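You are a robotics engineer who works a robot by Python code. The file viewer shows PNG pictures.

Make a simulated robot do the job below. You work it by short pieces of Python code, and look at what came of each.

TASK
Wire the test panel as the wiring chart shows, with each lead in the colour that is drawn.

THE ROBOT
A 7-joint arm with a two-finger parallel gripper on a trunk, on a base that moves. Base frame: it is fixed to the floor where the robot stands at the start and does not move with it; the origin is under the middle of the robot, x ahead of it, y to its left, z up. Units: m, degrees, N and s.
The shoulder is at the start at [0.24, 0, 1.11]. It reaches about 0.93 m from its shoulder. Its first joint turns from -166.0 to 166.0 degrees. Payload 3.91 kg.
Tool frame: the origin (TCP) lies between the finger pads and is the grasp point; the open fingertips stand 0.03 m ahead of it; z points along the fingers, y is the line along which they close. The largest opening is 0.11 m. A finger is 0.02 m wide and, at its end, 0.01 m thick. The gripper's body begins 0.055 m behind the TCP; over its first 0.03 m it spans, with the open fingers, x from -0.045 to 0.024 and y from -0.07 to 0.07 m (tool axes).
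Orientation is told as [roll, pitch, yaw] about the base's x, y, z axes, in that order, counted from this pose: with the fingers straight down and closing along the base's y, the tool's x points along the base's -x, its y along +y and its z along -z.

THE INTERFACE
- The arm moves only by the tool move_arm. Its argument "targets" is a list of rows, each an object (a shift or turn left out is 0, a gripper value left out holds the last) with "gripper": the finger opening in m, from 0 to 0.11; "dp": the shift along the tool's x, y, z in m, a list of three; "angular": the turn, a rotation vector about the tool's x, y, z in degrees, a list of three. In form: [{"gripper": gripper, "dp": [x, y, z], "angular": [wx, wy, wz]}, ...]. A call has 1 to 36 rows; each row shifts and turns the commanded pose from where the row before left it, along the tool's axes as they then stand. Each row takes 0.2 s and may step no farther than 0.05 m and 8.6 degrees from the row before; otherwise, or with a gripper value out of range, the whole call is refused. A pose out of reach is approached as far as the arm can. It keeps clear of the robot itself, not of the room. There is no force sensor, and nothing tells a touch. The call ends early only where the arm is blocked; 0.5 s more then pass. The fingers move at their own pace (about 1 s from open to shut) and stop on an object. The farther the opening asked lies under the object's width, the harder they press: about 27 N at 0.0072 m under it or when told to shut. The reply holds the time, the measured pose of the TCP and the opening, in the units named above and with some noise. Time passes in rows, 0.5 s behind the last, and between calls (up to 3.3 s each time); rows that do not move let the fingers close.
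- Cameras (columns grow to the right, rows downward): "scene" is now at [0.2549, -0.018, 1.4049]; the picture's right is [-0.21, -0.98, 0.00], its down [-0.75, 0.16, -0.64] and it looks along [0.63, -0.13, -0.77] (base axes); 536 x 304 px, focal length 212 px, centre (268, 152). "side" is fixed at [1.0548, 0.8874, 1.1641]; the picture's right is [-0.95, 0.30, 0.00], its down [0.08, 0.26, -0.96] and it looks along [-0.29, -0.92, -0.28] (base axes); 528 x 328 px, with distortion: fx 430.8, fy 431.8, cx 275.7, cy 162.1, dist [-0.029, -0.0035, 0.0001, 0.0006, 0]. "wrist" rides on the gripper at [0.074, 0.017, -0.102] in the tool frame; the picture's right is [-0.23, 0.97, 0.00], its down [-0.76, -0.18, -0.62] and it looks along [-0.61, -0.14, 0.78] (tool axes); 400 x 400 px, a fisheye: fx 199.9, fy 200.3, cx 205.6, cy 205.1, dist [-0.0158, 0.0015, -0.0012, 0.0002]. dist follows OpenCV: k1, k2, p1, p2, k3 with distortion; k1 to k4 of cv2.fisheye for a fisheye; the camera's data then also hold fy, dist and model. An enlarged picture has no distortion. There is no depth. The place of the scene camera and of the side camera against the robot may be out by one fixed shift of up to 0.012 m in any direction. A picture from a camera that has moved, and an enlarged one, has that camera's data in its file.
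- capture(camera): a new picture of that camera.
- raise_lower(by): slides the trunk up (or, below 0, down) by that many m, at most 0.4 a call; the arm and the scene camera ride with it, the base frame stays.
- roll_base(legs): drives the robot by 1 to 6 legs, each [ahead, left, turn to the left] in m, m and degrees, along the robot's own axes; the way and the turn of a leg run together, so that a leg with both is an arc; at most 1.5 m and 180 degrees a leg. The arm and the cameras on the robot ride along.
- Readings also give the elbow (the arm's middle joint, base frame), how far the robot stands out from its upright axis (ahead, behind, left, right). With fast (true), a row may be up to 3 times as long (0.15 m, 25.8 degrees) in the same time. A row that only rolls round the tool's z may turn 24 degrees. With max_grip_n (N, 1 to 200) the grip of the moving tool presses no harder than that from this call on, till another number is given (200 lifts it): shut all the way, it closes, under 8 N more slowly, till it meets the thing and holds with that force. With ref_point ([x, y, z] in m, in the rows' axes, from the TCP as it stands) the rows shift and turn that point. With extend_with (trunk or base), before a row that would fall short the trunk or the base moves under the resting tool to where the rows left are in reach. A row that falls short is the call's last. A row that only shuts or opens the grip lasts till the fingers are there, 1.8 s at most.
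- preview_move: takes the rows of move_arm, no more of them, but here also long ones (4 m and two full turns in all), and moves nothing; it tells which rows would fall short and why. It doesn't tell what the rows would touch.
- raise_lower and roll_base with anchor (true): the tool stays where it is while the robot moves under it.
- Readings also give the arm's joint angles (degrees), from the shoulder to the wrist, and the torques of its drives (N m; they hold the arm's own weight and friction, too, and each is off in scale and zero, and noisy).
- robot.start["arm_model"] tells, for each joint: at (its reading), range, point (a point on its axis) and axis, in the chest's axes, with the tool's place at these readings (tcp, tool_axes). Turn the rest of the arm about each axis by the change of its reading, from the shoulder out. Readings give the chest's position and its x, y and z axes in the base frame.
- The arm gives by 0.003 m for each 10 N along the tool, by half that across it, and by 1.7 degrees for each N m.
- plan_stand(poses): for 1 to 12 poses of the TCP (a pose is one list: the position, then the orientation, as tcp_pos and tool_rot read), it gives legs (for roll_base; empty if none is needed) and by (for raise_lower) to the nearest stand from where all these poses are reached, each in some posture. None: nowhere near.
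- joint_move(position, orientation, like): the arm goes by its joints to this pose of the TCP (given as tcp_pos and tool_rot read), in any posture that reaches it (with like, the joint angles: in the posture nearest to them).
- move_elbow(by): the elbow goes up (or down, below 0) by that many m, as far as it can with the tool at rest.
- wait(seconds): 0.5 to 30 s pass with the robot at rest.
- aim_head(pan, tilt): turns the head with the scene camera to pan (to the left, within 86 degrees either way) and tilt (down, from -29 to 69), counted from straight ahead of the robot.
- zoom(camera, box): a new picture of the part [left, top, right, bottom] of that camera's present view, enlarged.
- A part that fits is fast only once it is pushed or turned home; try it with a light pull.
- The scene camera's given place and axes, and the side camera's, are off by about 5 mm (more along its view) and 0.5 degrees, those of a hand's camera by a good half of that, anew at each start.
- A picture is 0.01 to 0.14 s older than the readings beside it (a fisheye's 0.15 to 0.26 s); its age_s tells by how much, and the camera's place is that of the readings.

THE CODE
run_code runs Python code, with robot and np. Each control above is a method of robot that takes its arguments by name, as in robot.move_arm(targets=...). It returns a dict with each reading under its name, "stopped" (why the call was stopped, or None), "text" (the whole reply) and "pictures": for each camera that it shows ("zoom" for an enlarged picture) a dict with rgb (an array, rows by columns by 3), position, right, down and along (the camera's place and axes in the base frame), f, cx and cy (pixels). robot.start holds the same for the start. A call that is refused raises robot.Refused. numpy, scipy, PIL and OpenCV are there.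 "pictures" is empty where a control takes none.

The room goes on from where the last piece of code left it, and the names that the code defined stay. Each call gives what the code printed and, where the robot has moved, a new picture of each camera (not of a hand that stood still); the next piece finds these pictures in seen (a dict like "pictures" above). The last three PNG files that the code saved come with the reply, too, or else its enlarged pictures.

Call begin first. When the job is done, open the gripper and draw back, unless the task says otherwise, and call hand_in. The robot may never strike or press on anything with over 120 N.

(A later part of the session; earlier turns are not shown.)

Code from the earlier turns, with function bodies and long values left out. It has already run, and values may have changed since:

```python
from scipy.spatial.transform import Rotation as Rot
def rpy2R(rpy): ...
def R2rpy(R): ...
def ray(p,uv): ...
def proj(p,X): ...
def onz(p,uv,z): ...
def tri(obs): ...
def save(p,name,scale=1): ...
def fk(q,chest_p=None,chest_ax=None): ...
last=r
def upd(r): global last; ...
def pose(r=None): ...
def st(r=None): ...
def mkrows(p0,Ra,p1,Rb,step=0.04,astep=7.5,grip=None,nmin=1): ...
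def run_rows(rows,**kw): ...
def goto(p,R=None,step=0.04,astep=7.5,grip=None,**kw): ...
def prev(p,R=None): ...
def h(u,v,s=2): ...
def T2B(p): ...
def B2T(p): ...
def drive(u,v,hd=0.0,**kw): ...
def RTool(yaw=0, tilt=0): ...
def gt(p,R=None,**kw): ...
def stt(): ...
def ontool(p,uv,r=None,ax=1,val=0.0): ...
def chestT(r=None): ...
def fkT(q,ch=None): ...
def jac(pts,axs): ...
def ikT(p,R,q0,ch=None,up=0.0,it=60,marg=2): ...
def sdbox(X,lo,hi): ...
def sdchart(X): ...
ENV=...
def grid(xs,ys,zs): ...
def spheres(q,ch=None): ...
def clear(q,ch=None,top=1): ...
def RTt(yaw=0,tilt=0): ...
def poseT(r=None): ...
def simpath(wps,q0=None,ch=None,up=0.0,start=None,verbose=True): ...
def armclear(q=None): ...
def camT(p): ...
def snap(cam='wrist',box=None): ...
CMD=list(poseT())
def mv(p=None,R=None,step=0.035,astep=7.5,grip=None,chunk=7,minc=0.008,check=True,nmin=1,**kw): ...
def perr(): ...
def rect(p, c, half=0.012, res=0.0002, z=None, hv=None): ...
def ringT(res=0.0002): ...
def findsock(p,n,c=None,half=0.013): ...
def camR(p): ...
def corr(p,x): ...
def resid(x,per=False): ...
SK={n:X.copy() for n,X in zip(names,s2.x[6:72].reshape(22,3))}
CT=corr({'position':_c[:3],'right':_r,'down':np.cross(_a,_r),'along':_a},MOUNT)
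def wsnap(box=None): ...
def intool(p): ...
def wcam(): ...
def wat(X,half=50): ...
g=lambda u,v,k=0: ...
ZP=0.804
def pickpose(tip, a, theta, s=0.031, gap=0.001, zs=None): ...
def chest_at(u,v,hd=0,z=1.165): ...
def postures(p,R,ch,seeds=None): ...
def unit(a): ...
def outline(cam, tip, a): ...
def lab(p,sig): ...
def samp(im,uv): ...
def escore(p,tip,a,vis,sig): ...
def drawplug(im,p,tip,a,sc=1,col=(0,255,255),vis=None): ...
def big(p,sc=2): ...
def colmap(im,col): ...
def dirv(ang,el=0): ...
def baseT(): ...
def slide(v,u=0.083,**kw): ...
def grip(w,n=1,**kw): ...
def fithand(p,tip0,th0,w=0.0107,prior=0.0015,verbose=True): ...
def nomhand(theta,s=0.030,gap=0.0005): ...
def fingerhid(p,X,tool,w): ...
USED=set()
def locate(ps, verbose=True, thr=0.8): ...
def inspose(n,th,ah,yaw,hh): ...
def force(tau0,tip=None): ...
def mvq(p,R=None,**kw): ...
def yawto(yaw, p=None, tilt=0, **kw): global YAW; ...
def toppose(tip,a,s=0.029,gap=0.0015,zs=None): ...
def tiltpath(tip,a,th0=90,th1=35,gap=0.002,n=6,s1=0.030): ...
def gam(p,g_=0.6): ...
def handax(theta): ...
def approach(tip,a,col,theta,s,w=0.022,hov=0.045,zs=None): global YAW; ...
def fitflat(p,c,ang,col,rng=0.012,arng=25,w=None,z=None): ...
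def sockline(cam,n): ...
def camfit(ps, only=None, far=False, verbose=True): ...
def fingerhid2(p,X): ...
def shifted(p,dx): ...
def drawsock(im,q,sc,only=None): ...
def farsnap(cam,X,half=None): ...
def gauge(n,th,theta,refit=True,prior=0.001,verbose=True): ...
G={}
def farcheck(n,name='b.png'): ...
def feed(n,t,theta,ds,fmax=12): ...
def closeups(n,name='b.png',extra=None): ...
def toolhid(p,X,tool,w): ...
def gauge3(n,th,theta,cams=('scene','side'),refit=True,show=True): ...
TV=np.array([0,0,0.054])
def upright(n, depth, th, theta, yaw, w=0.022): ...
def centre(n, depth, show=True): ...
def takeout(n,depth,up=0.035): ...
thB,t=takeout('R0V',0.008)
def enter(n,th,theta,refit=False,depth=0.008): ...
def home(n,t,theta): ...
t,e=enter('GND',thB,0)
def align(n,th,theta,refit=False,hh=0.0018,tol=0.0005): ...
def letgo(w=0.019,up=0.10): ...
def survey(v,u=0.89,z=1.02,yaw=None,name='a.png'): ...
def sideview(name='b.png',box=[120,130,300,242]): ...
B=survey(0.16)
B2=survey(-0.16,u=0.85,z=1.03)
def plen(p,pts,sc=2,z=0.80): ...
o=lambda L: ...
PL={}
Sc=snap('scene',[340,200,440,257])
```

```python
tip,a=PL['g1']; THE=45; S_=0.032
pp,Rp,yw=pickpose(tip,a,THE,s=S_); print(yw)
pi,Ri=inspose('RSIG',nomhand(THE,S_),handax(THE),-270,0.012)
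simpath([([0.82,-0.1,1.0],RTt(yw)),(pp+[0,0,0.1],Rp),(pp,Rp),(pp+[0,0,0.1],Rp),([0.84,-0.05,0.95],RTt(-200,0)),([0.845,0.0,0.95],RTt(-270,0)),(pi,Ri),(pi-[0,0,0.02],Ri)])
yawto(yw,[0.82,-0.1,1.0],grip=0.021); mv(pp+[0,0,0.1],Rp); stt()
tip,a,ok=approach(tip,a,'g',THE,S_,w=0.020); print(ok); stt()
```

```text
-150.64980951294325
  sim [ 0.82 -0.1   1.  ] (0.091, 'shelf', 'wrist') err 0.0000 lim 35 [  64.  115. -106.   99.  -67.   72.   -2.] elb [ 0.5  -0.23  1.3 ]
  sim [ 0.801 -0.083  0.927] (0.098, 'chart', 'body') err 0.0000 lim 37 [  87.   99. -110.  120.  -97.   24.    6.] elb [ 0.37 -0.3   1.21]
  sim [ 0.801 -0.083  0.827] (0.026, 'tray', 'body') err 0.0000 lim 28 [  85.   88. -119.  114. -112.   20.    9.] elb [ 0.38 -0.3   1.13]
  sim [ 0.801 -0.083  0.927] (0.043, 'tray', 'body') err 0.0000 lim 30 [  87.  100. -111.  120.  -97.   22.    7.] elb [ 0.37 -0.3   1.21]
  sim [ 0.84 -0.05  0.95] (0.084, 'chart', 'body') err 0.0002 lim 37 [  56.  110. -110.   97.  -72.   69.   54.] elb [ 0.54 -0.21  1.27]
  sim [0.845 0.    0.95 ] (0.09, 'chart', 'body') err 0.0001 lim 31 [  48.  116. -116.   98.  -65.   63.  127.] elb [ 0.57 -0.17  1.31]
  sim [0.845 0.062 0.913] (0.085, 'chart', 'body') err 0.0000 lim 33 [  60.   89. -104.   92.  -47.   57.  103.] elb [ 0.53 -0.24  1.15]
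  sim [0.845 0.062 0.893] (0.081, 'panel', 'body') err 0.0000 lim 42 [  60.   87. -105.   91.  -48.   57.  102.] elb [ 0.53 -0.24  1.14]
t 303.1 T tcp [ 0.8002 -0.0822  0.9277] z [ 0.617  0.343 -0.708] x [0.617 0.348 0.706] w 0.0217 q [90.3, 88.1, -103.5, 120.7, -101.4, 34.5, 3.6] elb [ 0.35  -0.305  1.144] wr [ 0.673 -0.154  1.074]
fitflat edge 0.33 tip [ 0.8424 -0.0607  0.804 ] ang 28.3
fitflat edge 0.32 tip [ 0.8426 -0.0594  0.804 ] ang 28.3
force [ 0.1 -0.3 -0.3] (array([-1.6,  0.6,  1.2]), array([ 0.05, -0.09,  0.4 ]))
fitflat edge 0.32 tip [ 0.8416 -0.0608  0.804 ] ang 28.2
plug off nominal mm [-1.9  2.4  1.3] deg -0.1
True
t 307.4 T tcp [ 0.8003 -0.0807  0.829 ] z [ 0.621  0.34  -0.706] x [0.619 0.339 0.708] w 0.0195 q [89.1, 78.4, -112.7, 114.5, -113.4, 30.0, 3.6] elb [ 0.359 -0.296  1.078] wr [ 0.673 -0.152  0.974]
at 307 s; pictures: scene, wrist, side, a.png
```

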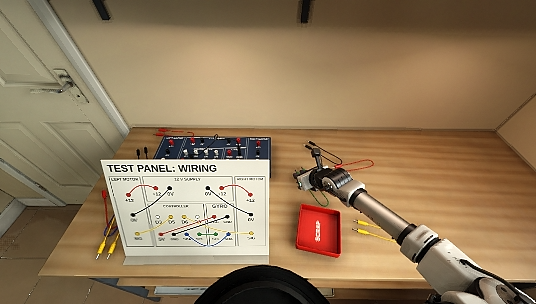

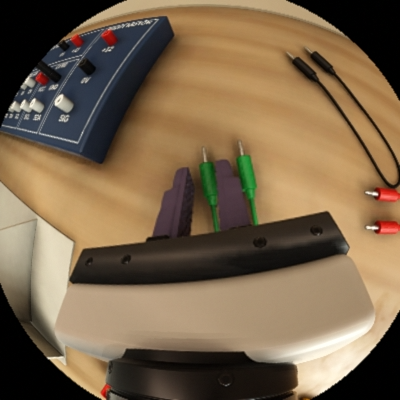

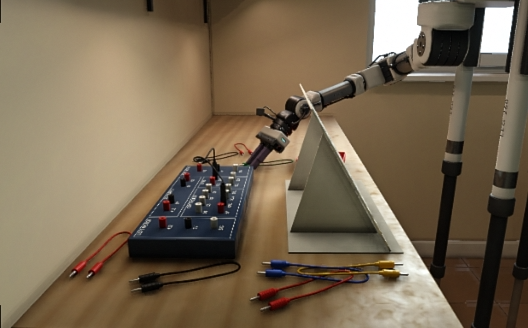

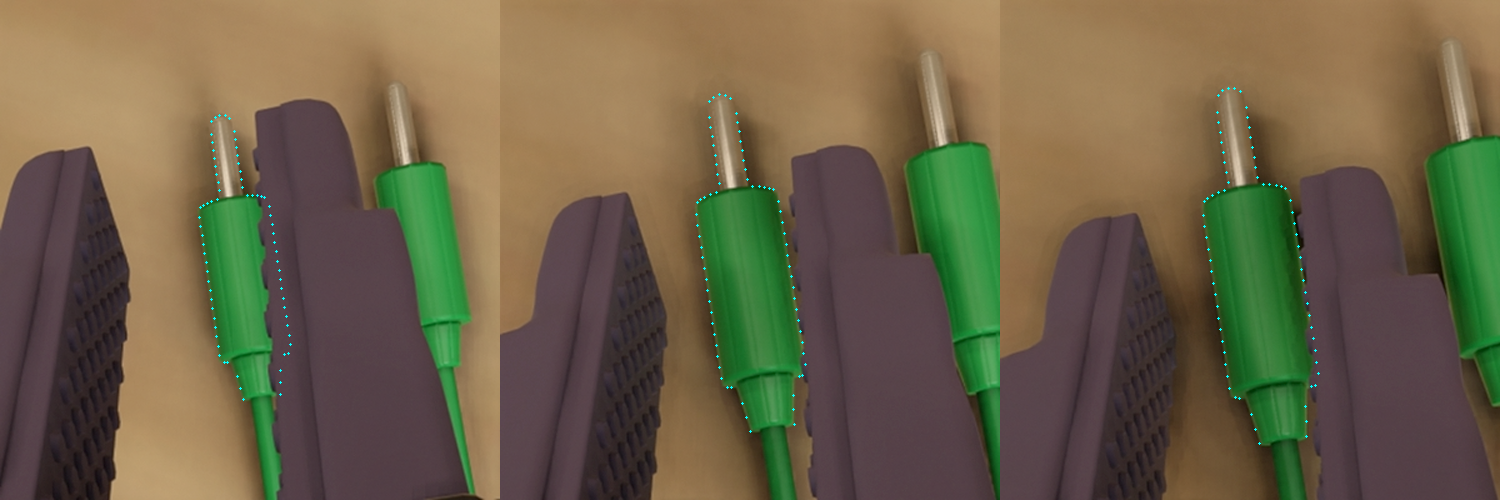

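```python
def touchclose(theta,s,dy=0.0):
    if abs(dy)>0.0008: mvq(CMD[0]+CMD[1][:,1]*dy)
    tau0=np.array(last['joint torques']); out=''
    for k in range(5):
        mvq(CMD[0]-[0,0,0.0009]); F=force(tau0); out+=' %.1f'%F[2]
        if F[2]>1.2: break
    print('touch',out,'w',grip(0.0),grip(0.0))
    A=wsnap([165,120,245,200]); TH=nomhand(theta,s,gap=0.0005); t,a,im=fithand(A,TH,theta,prior=0.0007); G['pickim']=gam(im,0.8)
    mv(CMD[0]+[0,0,0.05],step=0.02,minc=0.0)
    A=wsnap([165,120,245,200]); t2,a,im=fithand(A,TH,theta,prior=0.0007); print('w',last['width'])
    save(np.hstack([G['pickim'],gam(im,0.8)]),'c.png',0.7)
    # keep the measured slide along the plug; the height comes from the bench
    a0=handax(theta); return TH+a0*(((t+t2)/2-TH)@a0)
TH=touchclose(THE,S_,0.002); print(TH)
mv(CMD[0]+[0,0,0.05]); mv([0.84,-0.05,0.95],RTt(-200,0)); YAW=-200; yawto(-270,[0.845,0.0,0.95])
pi,Ri=inspose('RSIG',TH,handax(THE),-270,0.012); mv(pi+[0,-0.01,0.02],Ri); mv(pi,Ri); stt()
t,e=enter('RSIG',TH,THE,refit=True)
```

```text
touch  0.9 1.5 w 0.0104 0.0104
fithand 0.313 [-0.17 -0.43 -0.95  0.   -0.07] tip [ 0.0154 -0.0001  0.0496] theta 43.1
fithand 0.425 [-0.05 -0.71  0.79  0.03 -0.19] tip [ 0.0165 -0.0001  0.0486] theta 46.6
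w 0.0104
[0.0164 0.     0.0486]
t 319.6 T tcp [0.8423 0.0605 0.9134] z [-0.001  0.706 -0.708] x [ 0.005 -0.708 -0.706] w 0.0104 q [61.8, 78.2, -94.4, 92.5, -60.6, 65.7, 110.5] elb [ 0.517 -0.24   1.09 ] wr [ 0.842 -0.084  1.058]
tip-socket mm [-3.4 -3.5 10.2] axis [ 0.001 -0.039 -0.999] camfix [-0.8 -2.5 -1.9] 0.40
tip-socket mm [ 1.7 -1.   2.9] axis [ 0.004 -0.072 -0.997] camfix [-0.5 -1.7 -1.8] 0.43
tip-socket mm [-0.6  3.6  1.8] axis [ 0.007  0.006 -1.   ] camfix [-1.3 -3.8 -1.6] 0.42
tip-socket mm [ 0.5 -0.8  2.2] axis [ 0.006 -0.011 -1.   ] camfix [-1.2 -2.1 -2.3] 0.42
tip-socket mm [-0.4  1.3  2.1] axis [ 0.005  0.029 -1.   ] camfix [ 0.4 -2.9 -1.2] 0.43
tip-socket mm [-0.5 -0.3  2. ] axis [ 0.005  0.033 -0.999] camfix [-0.2 -1.7 -2. ] 0.43
enter  1:[-1. -0.  1.] 3:[-1. -0.  1.] 5:[0. 0. 2.]
tip-socket mm [-0.3  0.2 -3.8] axis [ 0.003 -0.002 -1.   ] camfix [ 0.1 -2.3 -2.5] 0.41
tip-socket mm [-0.3  0.1 -7.9] axis [ 0.003 -0.    -1.   ] camfix [-0.1 -2.8 -1.5] 0.41
at 333 s; pictures: scene, wrist, side, c.png, a.png
```

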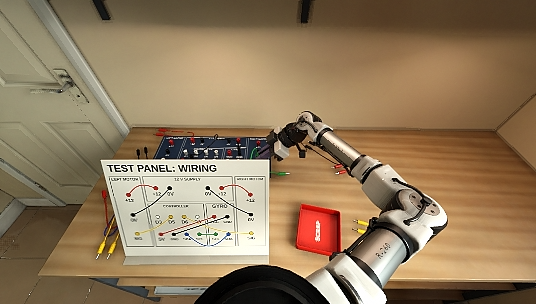

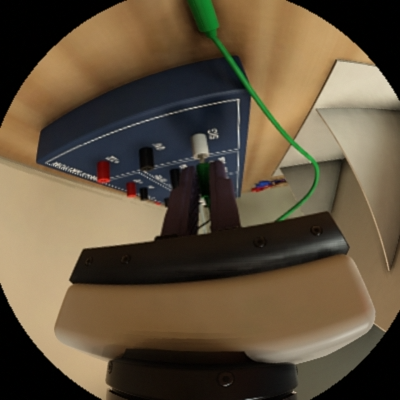

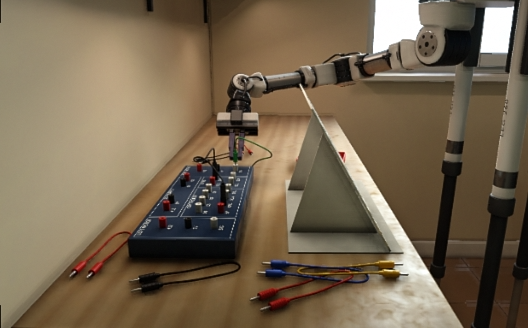

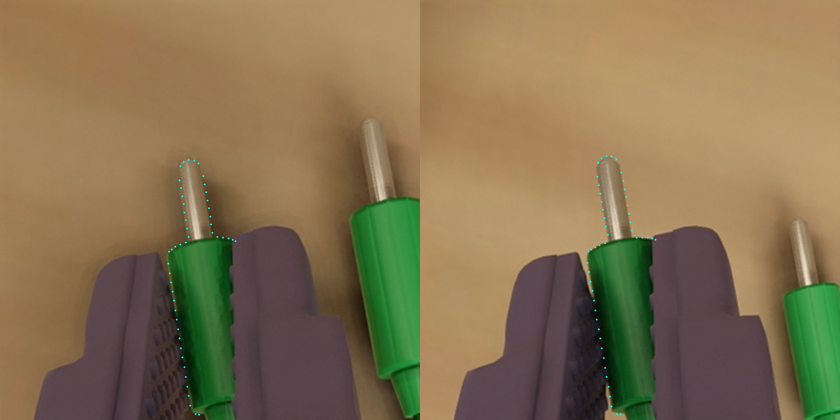

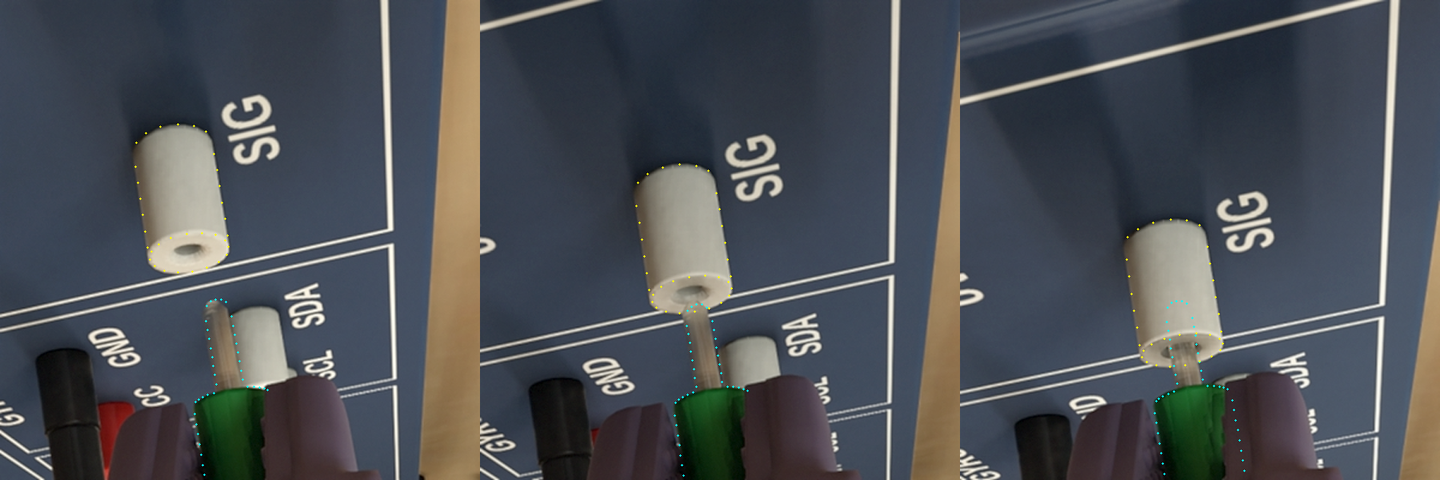

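```python
PARK={'RSIG':0.0079}
letgo(0.022,0.09); mv([0.86,-0.05,1.0],RTt(-270,0),grip=0.06); upd(robot.wait(seconds=1))
B=wsnap([110,40,310,240]); save(gam(big(B,2),0.85),'a.png')
save(gam(snap('scene',[220,110,340,190]),0.85),'b.png',1.5)
```

```text
0.0225
at 339 s; pictures: scene, wrist, side, a.png, b.png
```

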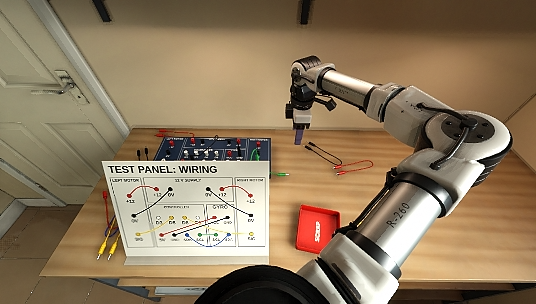

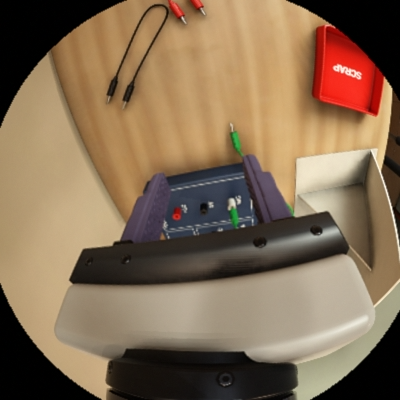

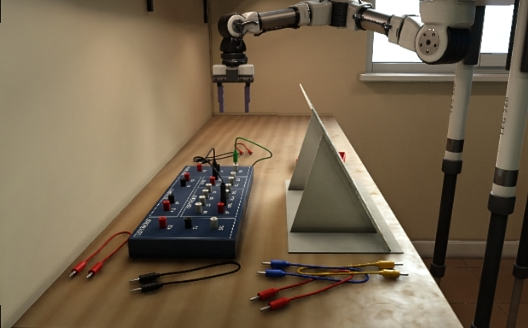

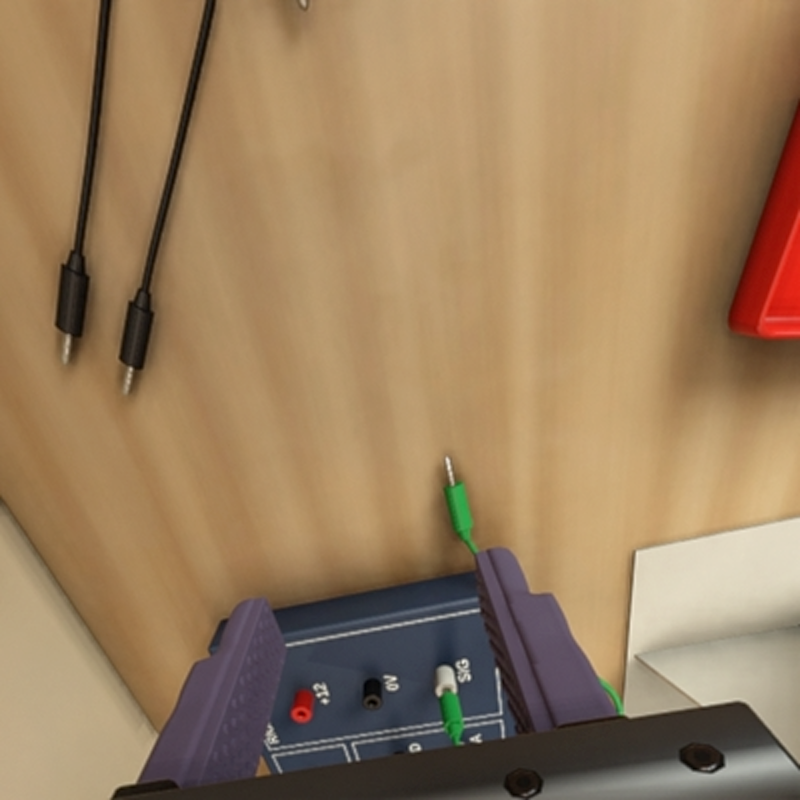

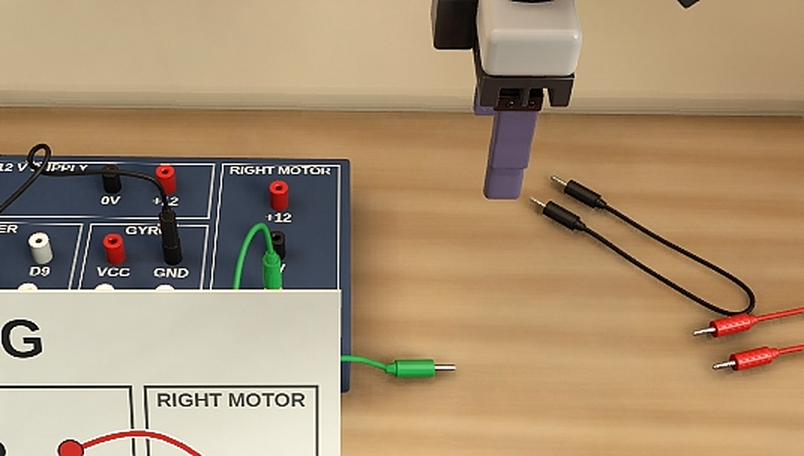

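```python
GB=[((-0.024,-0.07,-0.097),(0.024,0.07,-0.055)),((-0.045,-0.021,-0.097),(0,0.021,-0.055))]
HELD=None
def plugpts():
    P=[]
    for n in SK:
        if n in USED and n!=HELD: top=0.034+(0.016-PARK[n] if n in PARK else 0); P+=[SK[n]+[0,0,z] for z in(0,0.012,0.024,top,top+0.018,top+0.034)]
        else: P.append(SK[n]-[0,0,0.005])
    return np.array(P)
def clear(q,ch=None,top=1):
    S,N=spheres(q,ch);out=[]
    for n,(lo,hi) in ENV.items():
        d=sdbox(S[:,:3],lo,hi)-S[:,3];i=d.argmin();out.append((round(float(d[i]),3),n,N[i]))
    d=sdchart(S[:,:3])-S[:,3];i=d.argmin();out.append((round(float(d[i]),3),'chart',N[i]))
    pts,_,Rt=fkT(q,ch);P=plugpts();Pt=(P-pts[7])@Rt
    out.append((round(float(min(sdbox(Pt,*b).min() for b in GB)-0.005),3),'plugs','body'))
    k=np.where(S[:,3]>0)[0];d=np.linalg.norm(P[:,None]-S[k,:3],axis=2).min(0)-S[k,3]-0.005;i=d.argmin();out.append((round(float(d[i]),3),'plugs',N[k[i]]))
    out.sort(); return out[0] if top==1 else out[:top]
def near_yaw(yw):
    return yw+360*round((YAW-yw)/360)
def seeplug(B,c_,t_,sc=2,z=None):
    c=onz(B,h(*c_,sc),z or ZP); t_=onz(B,h(*t_,sc),z or ZP); an=np.degrees(np.arctan2(*(t_-c)[[1,0]])); print('plug at',c,'heading %.0f'%an)
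    return c+0.029*dirv(an),dirv(an)
def shiftplug(tip,a,col,c1,ang1,w=0.024,lift=0.02,zs=None):
    global YAW
    pp,Rp,yw=toppose(tip,a,zs=zs); yw=near_yaw(yw)
    yawto(yw,[pp[0],pp[1],max(CMD[0][2],0.96)],grip=w); mv(pp+[0,0,0.04]); upd(robot.wait(seconds=0.5))
    ang=np.degrees(np.arctan2(a[1],a[0])); A=wat(tip-0.029*a,40); tip,a=fitflat(A,tip-0.029*a,ang,col,w=last['width'],z=None if zs is None else zs+0.006)
    im=gam(drawplug(big(A,1.25),A,tip,a,1.25),0.8)
    pp,Rp,yw=toppose(tip,a,zs=zs); mv(pp+[0,0,0.01],Rp,step=0.015); YAW=near_yaw(yw); mv(pp,Rp); w_=grip(0.0); print('w',grip(0.0))
    if not 0.009<last['width']<0.013: save(im,'a.png'); raise RuntimeError('no plug')
    mv(pp+[0,0,lift]); p1,R1,y1=toppose(np.r_[c1,ZP]+0.029*dirv(ang1),dirv(ang1))
    yawto(near_yaw(y1),[p1[0],p1[1],CMD[0][2]],step=0.02); mv(p1,R1,step=0.01); grip(0.035); mv(p1+[0,0,0.05],step=0.015); upd(robot.wait(seconds=0.8))
    c=np.r_[c1,ZP]; A=wat(c,50); tip,a=fitflat(A,c,ang1,col,w=last['width'],rng=0.02,arng=45)
    save(np.hstack([im,gam(drawplug(big(A,1.25),A,tip,a,1.25),0.8)]),'a.png',0.9); return tip,a
def bestpick(tip,a,thetas=(35,40,45,50,55,60,65)):
    for th_ in thetas:
        pp,Rp,yw=pickpose(tip,a,th_,s=0.030+(th_-32)*0.00016); r=simpath([(pp+[0,0,0.08],Rp),(pp,Rp)],verbose=False,up=0.1)
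        print(th_,round(yw),min(r[0][0],r[1][0]),'err %.3f lim %.0f'%(max(r[0][1],r[1][1]),min(r[0][2],r[1][2])),r[1][3].round(0))
tip,a=seeplug(B,(458,510),(448,458))
tip,a=shiftplug(tip,a,'g',[0.85,-0.085],-80)
bestpick(tip,a)
```

```text
plug at [ 0.8206 -0.0064  0.804 ] heading -87
fitflat edge 0.36 tip [ 0.8214 -0.0381  0.804 ] ang -85.3
pose err mm [-2.7 -2.7  1.3] deg [ 0.21 -0.08  0.07]
w 0.0104
pose err mm [-1.9 -0.9  4.1] deg [ 0.11 -0.09  0.07]
fitflat edge 0.20 tip [ 0.8607 -0.0673  0.804 ] ang -163.3
35 -343 (-0.042, 'chart', 'elbow') err 0.063 lim 0 [   9.   81. -147.   16.  -52.  115.  162.]
40 -343 (-0.046, 'chart', 'elbow') err 0.041 lim 0 [   8.   81. -147.   13.  -50.  115.  161.]
45 -343 (-0.042, 'chart', 'elbow') err 0.022 lim 0 [   9.   81. -147.   13.  -49.  111.  162.]
50 -343 (-0.036, 'chart', 'elbow') err 0.008 lim 0 [   9.   82. -147.   13.  -48.  108.  162.]
55 -343 (0.013, 'wall', 'wrist') err 0.000 lim 0 [  14.   89. -147.   29.  -45.   99.  167.]
60 -343 (0.028, 'panel', 'body') err 0.000 lim 0 [  18.   95. -147.   42.  -44.   90.  171.]
65 -343 (0.029, 'wall', 'wrist') err 0.023 lim 0 [  19.   95. -147.   41.  -42.   87.  167.]
at 351 s; pictures: scene, wrist, side, a.png
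```

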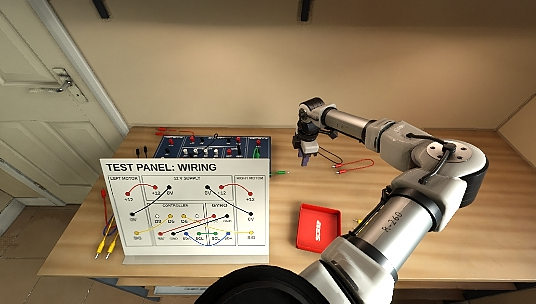

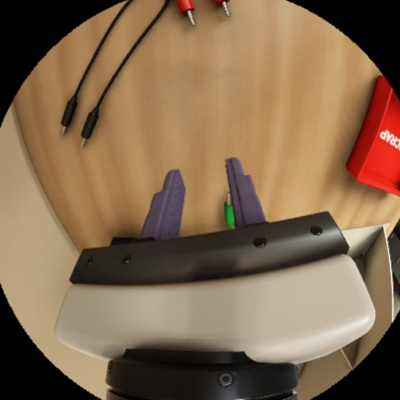

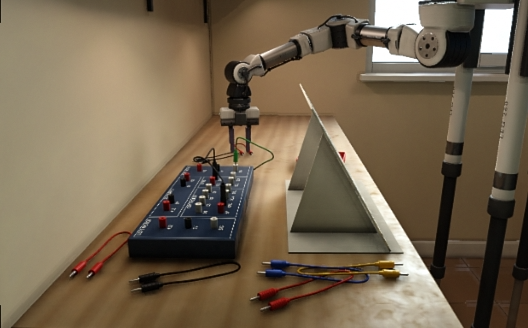

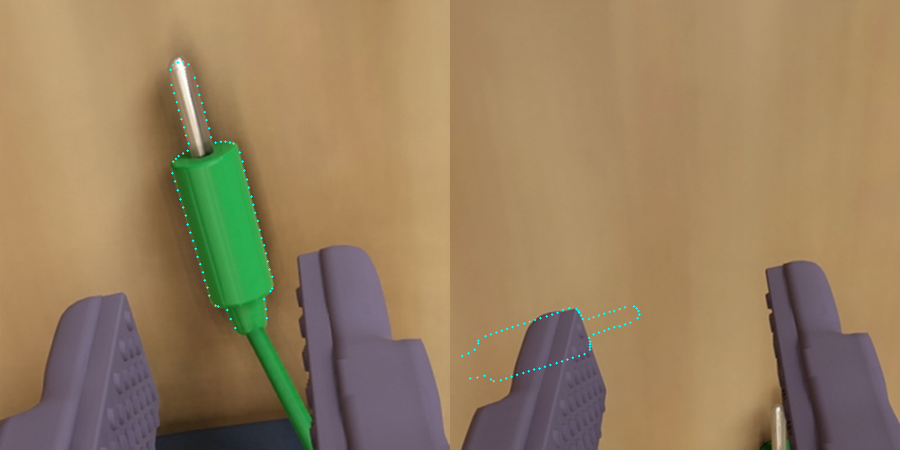

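```python
mv([0.81,0.0,0.98],grip=0.06); upd(robot.wait(seconds=1))
B=wsnap([110,60,310,260]); save(gam(big(B,2),0.85),'a.png')
sideview(box=[180,120,300,195])
```

```text
at 354 s; pictures: scene, wrist, side, a.png, b.png
```

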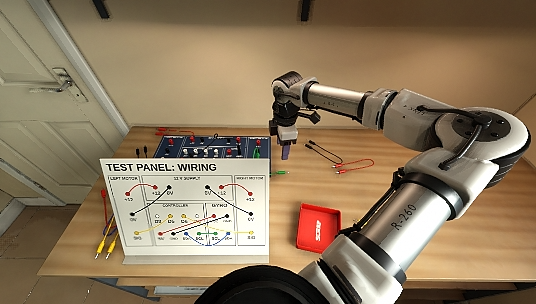

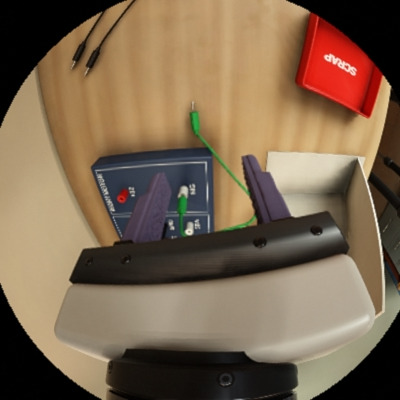

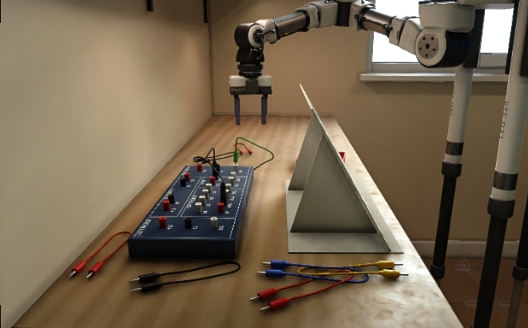

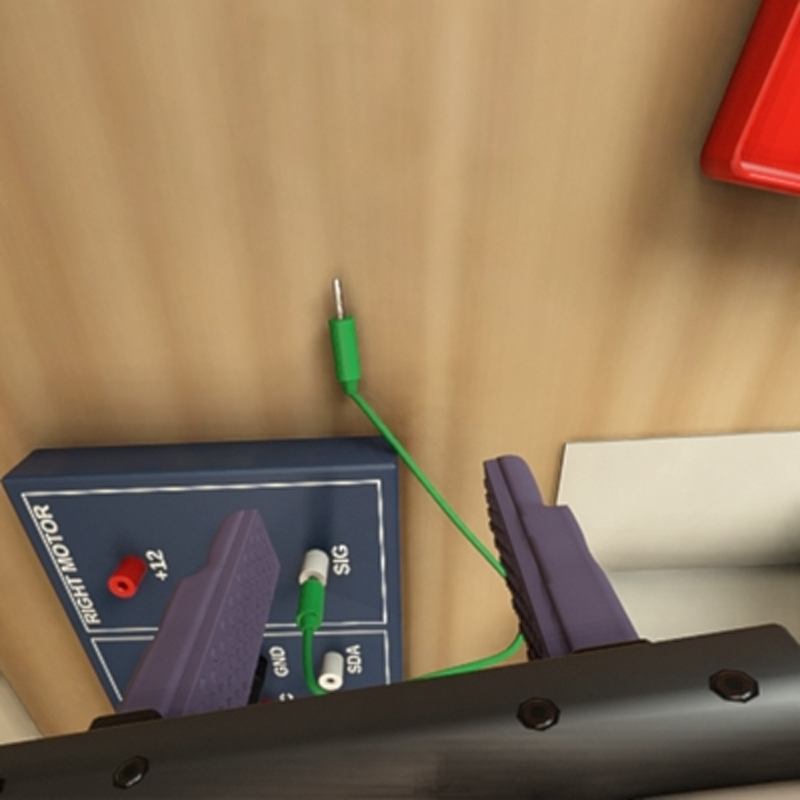

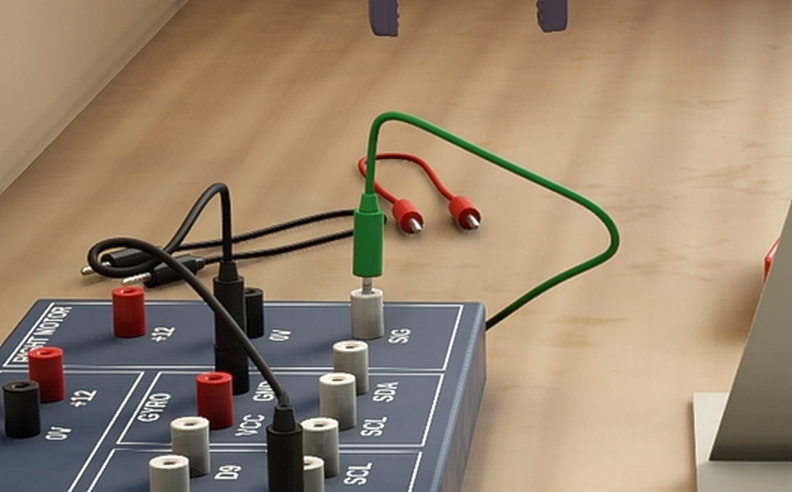

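```python
tip,a=seeplug(B,(345,348),(337,280))
bestpick(tip,a,(55,60,63,66,70))
```

```text
plug at [ 0.8242 -0.0084  0.804 ] heading -88
55 -268 (-0.017, 'plugs', 'neck') err 0.000 lim 0 [  17.  114. -147.   97.  -84.   65.  155.]
60 -268 (-0.011, 'plugs', 'neck') err 0.000 lim 0 [  20.  115. -147.   98.  -81.   61.  152.]
63 -268 (-0.006, 'plugs', 'neck') err 0.000 lim 0 [  21.  116. -147.   99.  -80.   57.  150.]
66 -268 (0.0, 'plugs', 'body') err 0.000 lim 0 [  22.  117. -147.   99.  -78.   55.  148.]
70 -268 (0.005, 'plugs', 'body') err 0.000 lim 0 [  24.  118. -147.  100.  -75.   51.  145.]
at 354 s; pictures: none, as the robot has not moved
```

```python
THE=70;S_=0.036
pp,Rp,yw=pickpose(tip,a,THE,s=S_)
mv(pp+[0,-0.02,0.13],Rp,grip=0.024); mv(pp+[0,-0.005,0.06],Rp,minc=0.003)
tip,a,ok=approach(tip,a,'g',THE,S_,w=0.024); print(ok); stt(); print(clear(last['joint angles'],top=3))
sideview(box=[180,120,300,195])
```

```text
fitflat edge 0.32 tip [ 0.8257 -0.0383  0.804 ] ang -87.0
fitflat edge 0.31 tip [ 0.8249 -0.0363  0.804 ] ang -87.7
force [-1.9  1.   2.1] (array([-0.5, -1.3,  0.1]), array([-0.  ,  0.  ,  0.12]))
fitflat edge 0.35 tip [ 0.8252 -0.0376  0.804 ] ang -87.3
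plug off nominal mm [-0.4 -0.7  1. ] deg 0.4
True
t 362.4 T tcp [ 0.823  -0.0008  0.8312] z [ 0.014 -0.342 -0.94 ] x [ 0.039 -0.939  0.342] w 0.0236 q [24.5, 117.7, -145.9, 100.1, -75.6, 51.5, 144.9] elb [ 0.632 -0.067  1.305] wr [0.82  0.069 1.024]
[(0.008, 'plugs', 'body'), (0.009, 'plugs', 'neck'), (0.029, 'panel', 'body')]
at 362 s; pictures: scene, wrist, side, a.png, b.png
```

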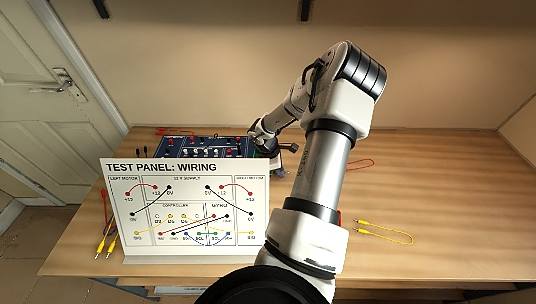

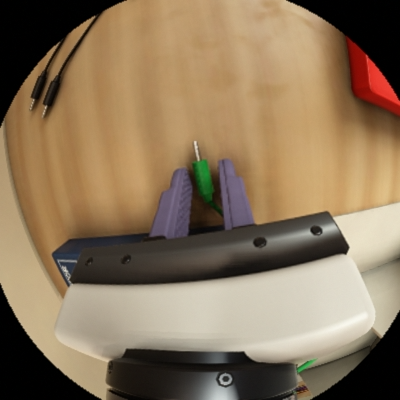

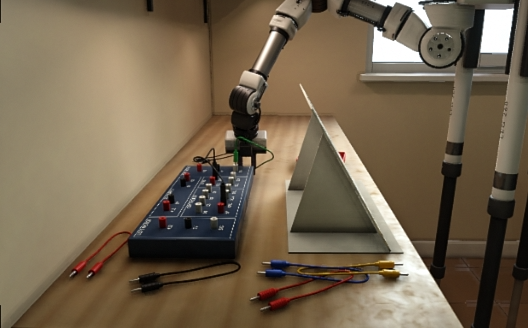

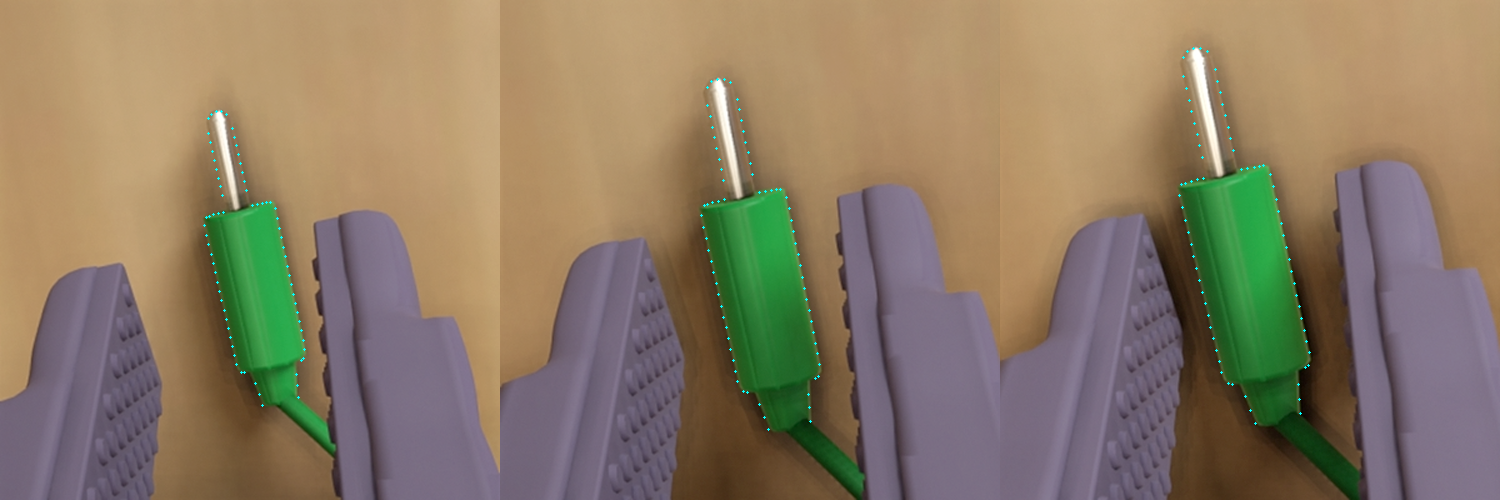

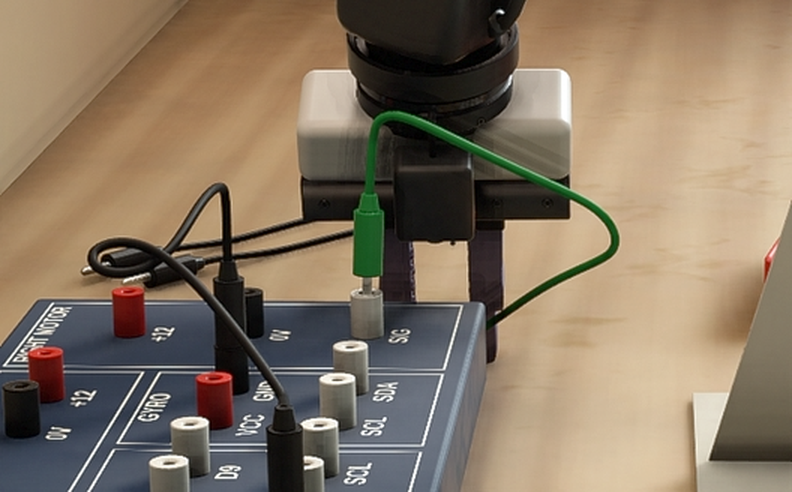

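```python
def touchclose(theta,s,dy=0.0):
    if abs(dy)>0.0008: mvq(CMD[0]+CMD[1][:,1]*dy)
    mvq(CMD[0]+[0,0,0.003]); mvq(CMD[0]-[0,0,0.0015])
    tau0=np.array(last['joint torques']); out=''
    for k in range(7):
        mvq(CMD[0]-[0,0,0.0009]); F=force(tau0); out+=' %.1f'%F[2]
        if F[2]>1.4: break
    print('touch',out,'w',grip(0.0),grip(0.0))
    A=wsnap([165,110,245,190]); TH=nomhand(theta,s,gap=0.0005); t,a,im=fithand(A,TH,theta,prior=0.0007); G['pickim']=gam(im,0.8)
    mv(CMD[0]+[0,0,0.05],step=0.02,minc=0.0)
    A=wsnap([165,110,245,190]); t2,a,im=fithand(A,TH,theta,prior=0.0007); print('w',last['width'])
    save(np.hstack([G['pickim'],gam(im,0.8)]),'c.png',0.6)
    if not 0.009<last['width']<0.013: raise RuntimeError('no plug')
    # keep the slide along the plug that the picture shows; the height comes from the bench
    a0=handax(theta); c=CT['position']; d=unit((t+t2)/2-c); m=np.array([a0[2],0,-a0[0]])
    X=c+d*((TH-c)@m)/(d@m); X[1]=0; print('TH',X,'slide mm %.1f'%((X-TH)@a0*1e3)); return X
def hover(n,TH,theta,yaw,via=None):
    global YAW
    pi,Ri=inspose(n,TH,handax(theta),yaw,0.012)
    out=Rot.from_euler('z',yaw,degrees=True).apply([-1,0,0])
    yawto(yaw,pi+out*0.06+[0,0,0.04] if via is None else via)
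    mv(pi+out*0.02+[0,0,0.025],Ri); mv(pi,Ri,step=0.015); stt(); print(clear(last['joint angles'],top=2))
TH=touchclose(THE,S_)
mv(CMD[0]+[0.02,-0.03,0.04])
hover('R0V',TH,THE,-270)
e,t,a,im=gauge3('R0V',TH,THE,refit=False)
```

```text
touch  -1.6 -0.0 0.1 1.1 2.3 w 0.0105 0.0105
fithand 0.324 [ 1.18 -0.12 -0.23 -0.04  0.02] tip [ 0.0267 -0.      0.0379] theta 69.5
fithand 0.427 [ 1.31 -0.07 -0.65 -0.04 -0.01] tip [ 0.0267 -0.0001  0.0383] theta 68.7
w 0.0105
TH [0.0269 0.     0.0376] slide mm 1.2
pose err mm [-1.3  0.2  4.9] deg [ 0.2 -0.3 -0.1]
t 376.1 T tcp [0.8908 0.0599 0.9064] z [ 0.002  0.941 -0.339] x [ 0.003 -0.339 -0.941] w 0.0105 q [55.7, 70.5, -92.3, 71.4, -36.2, 71.0, 87.8] elb [ 0.541 -0.205  1.037] wr [ 0.89  -0.134  0.975]
[(0.048, 'table', 'cam'), (0.066, 'plugs', 'body')]
tip-socket mm [-3.2 -2.   9.9] axis [ 0.004  0.003 -1.   ] camfix [-1.  -3.2 -2.6] 0.37
  3-view [-3.1 -1.3  9.6] axis [ 0.004  0.008 -1.   ] bias [ 0.1  0.7 -0.3 -0.1] [('scene', 22), ('side', 73)]
at 377 s; pictures: scene, wrist, side, c.png, b.png
```

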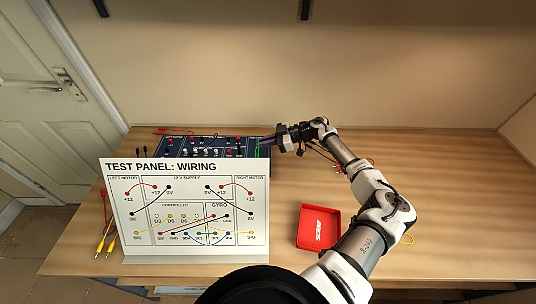

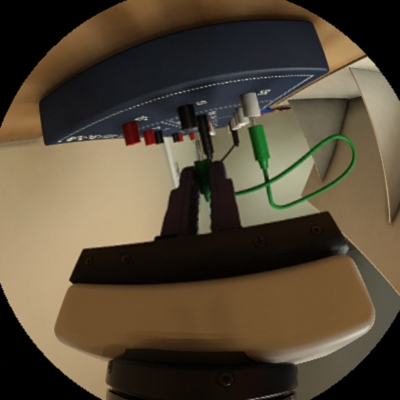

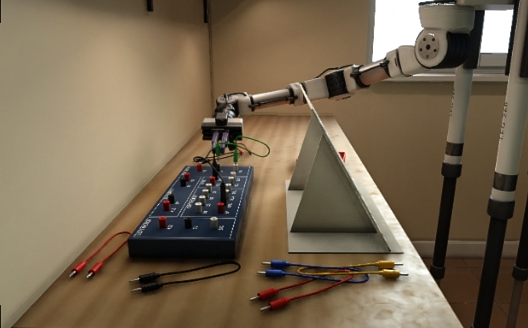

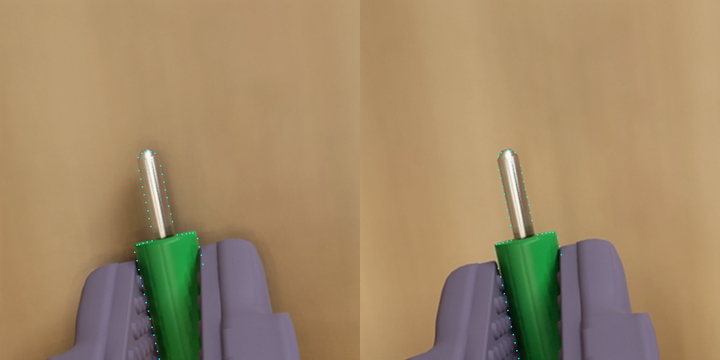

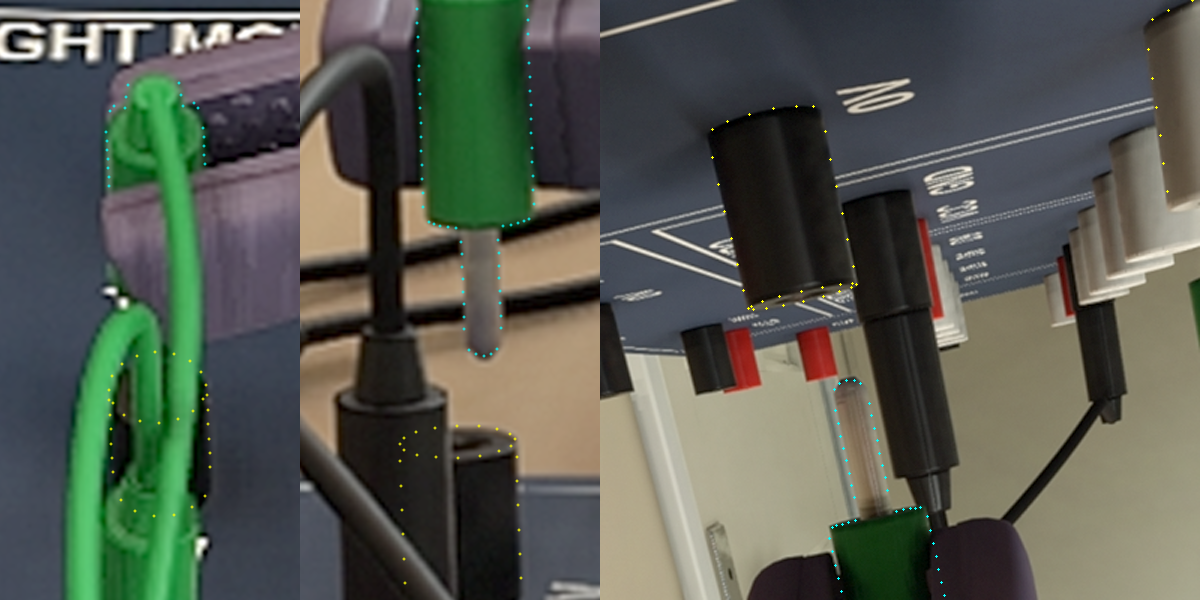

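```python
TH2=TH+G['Rt'].T@(0.5*G['bias']*[0,1,0])
t,e=enter('R0V',TH2,THE); PARK['R0V']=-e[2]
sideview(box=[180,120,300,195])
```

```text
tip-socket mm [-3.2 -1.8 10.1] axis [ 0.004  0.003 -1.   ] camfix [-0.9 -3.3 -2.3] 0.37
tip-socket mm [1.3 1.2 1.8] axis [ 0.002  0.003 -1.   ] camfix [-0.1 -2.1 -2.4] 0.35
tip-socket mm [-0.5 -1.1  1.7] axis [ 0.001  0.004 -1.   ] camfix [-0.2 -2.4 -2.3] 0.35
tip-socket mm [-0.5 -0.9  3.7] axis [ 0.004  0.002 -1.   ] camfix [-0.3 -2.5 -1.4] 0.36
tip-socket mm [0.8 0.1 3.2] axis [ 0.001  0.005 -1.   ] camfix [-0.5 -2.6 -3. ] 0.35
tip-socket mm [0.5 0.6 1.4] axis [ 0.003  0.002 -1.   ] camfix [ 1.4 -2.3 -1.2] 0.35
tip-socket mm [-0.4 -0.5  1.7] axis [ 0.002  0.004 -1.   ] camfix [-0.1 -1.9 -3.1] 0.35
enter  1:[ 0. -1.  1.] 3:[ 4. -0.  1.] 5:[ 4. -2.  2.]
tip-socket mm [-0.  -1.2 -3.6] axis [ 0.009  0.005 -1.   ] camfix [-1.  -2.7 -3.3] 0.35
tip-socket mm [ 0.1 -1.  -7.7] axis [ 0.005  0.006 -1.   ] camfix [-0.3 -2.1 -1.5] 0.36
at 393 s; pictures: scene, wrist, side, a.png, b.png
```

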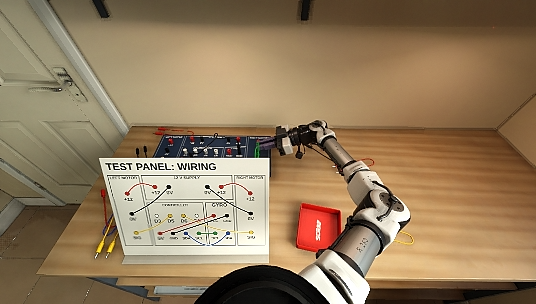

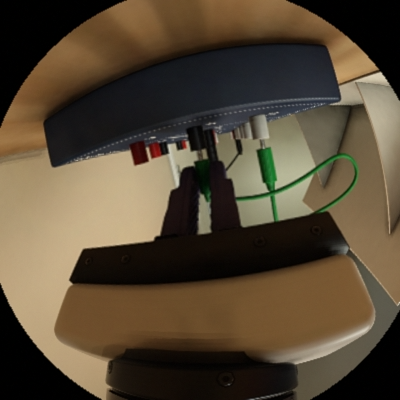

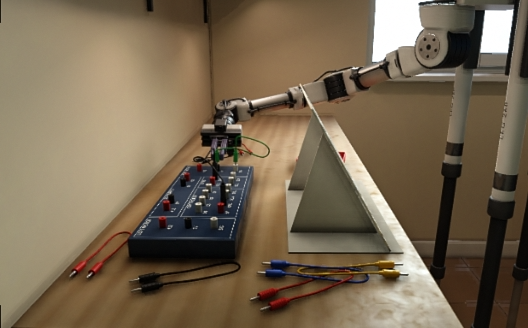

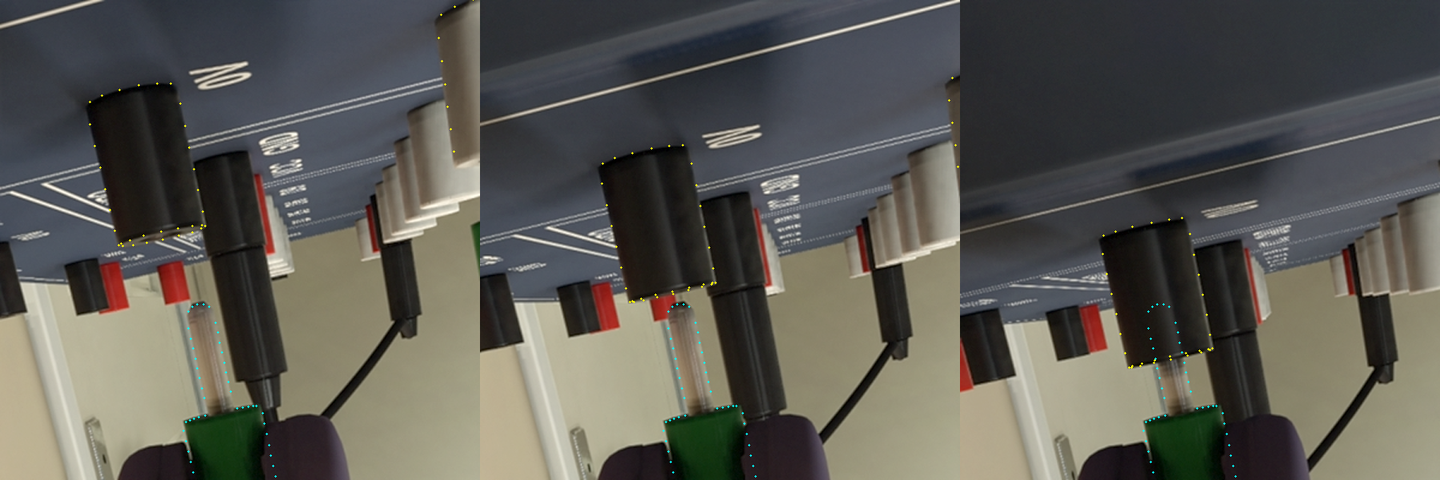

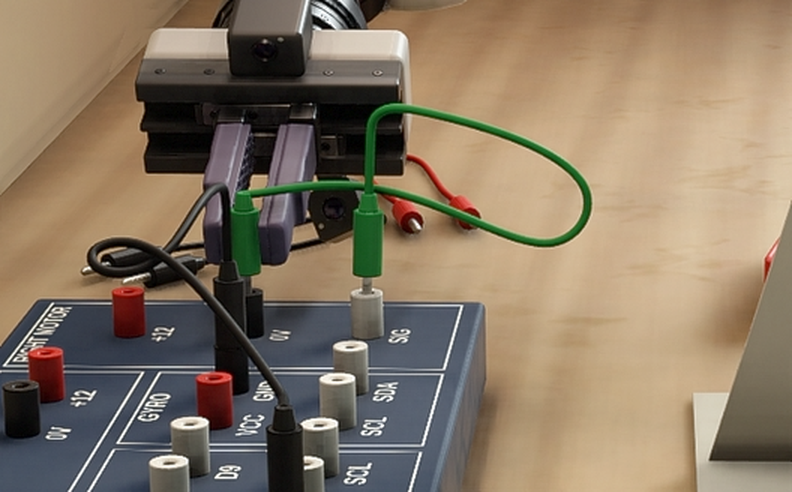

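```python
def overplug(n,yaw,w=0.024,ztop=1.0):
    global HELD
    depth=PARK.get(n,0.016); tip=SK[n]-[0,0,depth]; R=RTt(yaw); p=tip-R@TV
    yawto(yaw,[p[0],p[1],ztop],grip=w)
    if armclear()<0.09: upd(robot.move_elbow(by=0.08))
    HELD=n
    mv(p+[0,0,0.03],step=0.015,minc=0.002); e,_,_,im=gauge(n,TV,0,refit=False)
    mv(CMD[0]-e-[0,0,depth],step=0.012,minc=0.002); centre(n,depth)
def carry(n,th,yaw,vias,z=0.99):
    global HELD
    HELD=None
    for y_,p_ in vias: yawto(y_,p_,step=0.025)
    p=SK[n]+[0,0,0.012]-RTt(yaw)@th
    yawto(yaw,[p[0],p[1],z],step=0.025)
    if armclear()<0.10: upd(robot.move_elbow(by=0.08))
    mv(p,step=0.015); stt(); print(clear(last['joint angles'],top=2))
    e,t,a,im=gauge(n,th,0,prior=0.0005)
    save(np.hstack([im,gam(big(G['W'],1.5),0.75)]),'a.png',0.9)
letgo(0.022,0.10); mv([0.87,0.0,1.02],RTt(-270,0))
overplug('RSIG',-180); sideview(box=[180,110,300,185])
```

```text
0.0218
pose err mm [-3.   0.8  3.9] deg [ 0.2  -0.31 -0.25]
tip-socket mm [-0.7  0.4 22.9] axis [ 0.006 -0.    -1.   ] camfix [ 0.2 -0.1 -0.5] 0.46
tip-socket mm [-1.3  0.8 -8.2] axis [ 0.004  0.    -1.   ] camfix [-0.3 -0.8 -2.7] 0.44
tip-socket mm [-0.3 -0.1 -8.2] axis [ 0.005  0.001 -1.   ] camfix [-0.8 -0.1 -1.2] 0.45
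at 407 s; pictures: scene, wrist, side, a.png, b.png
```

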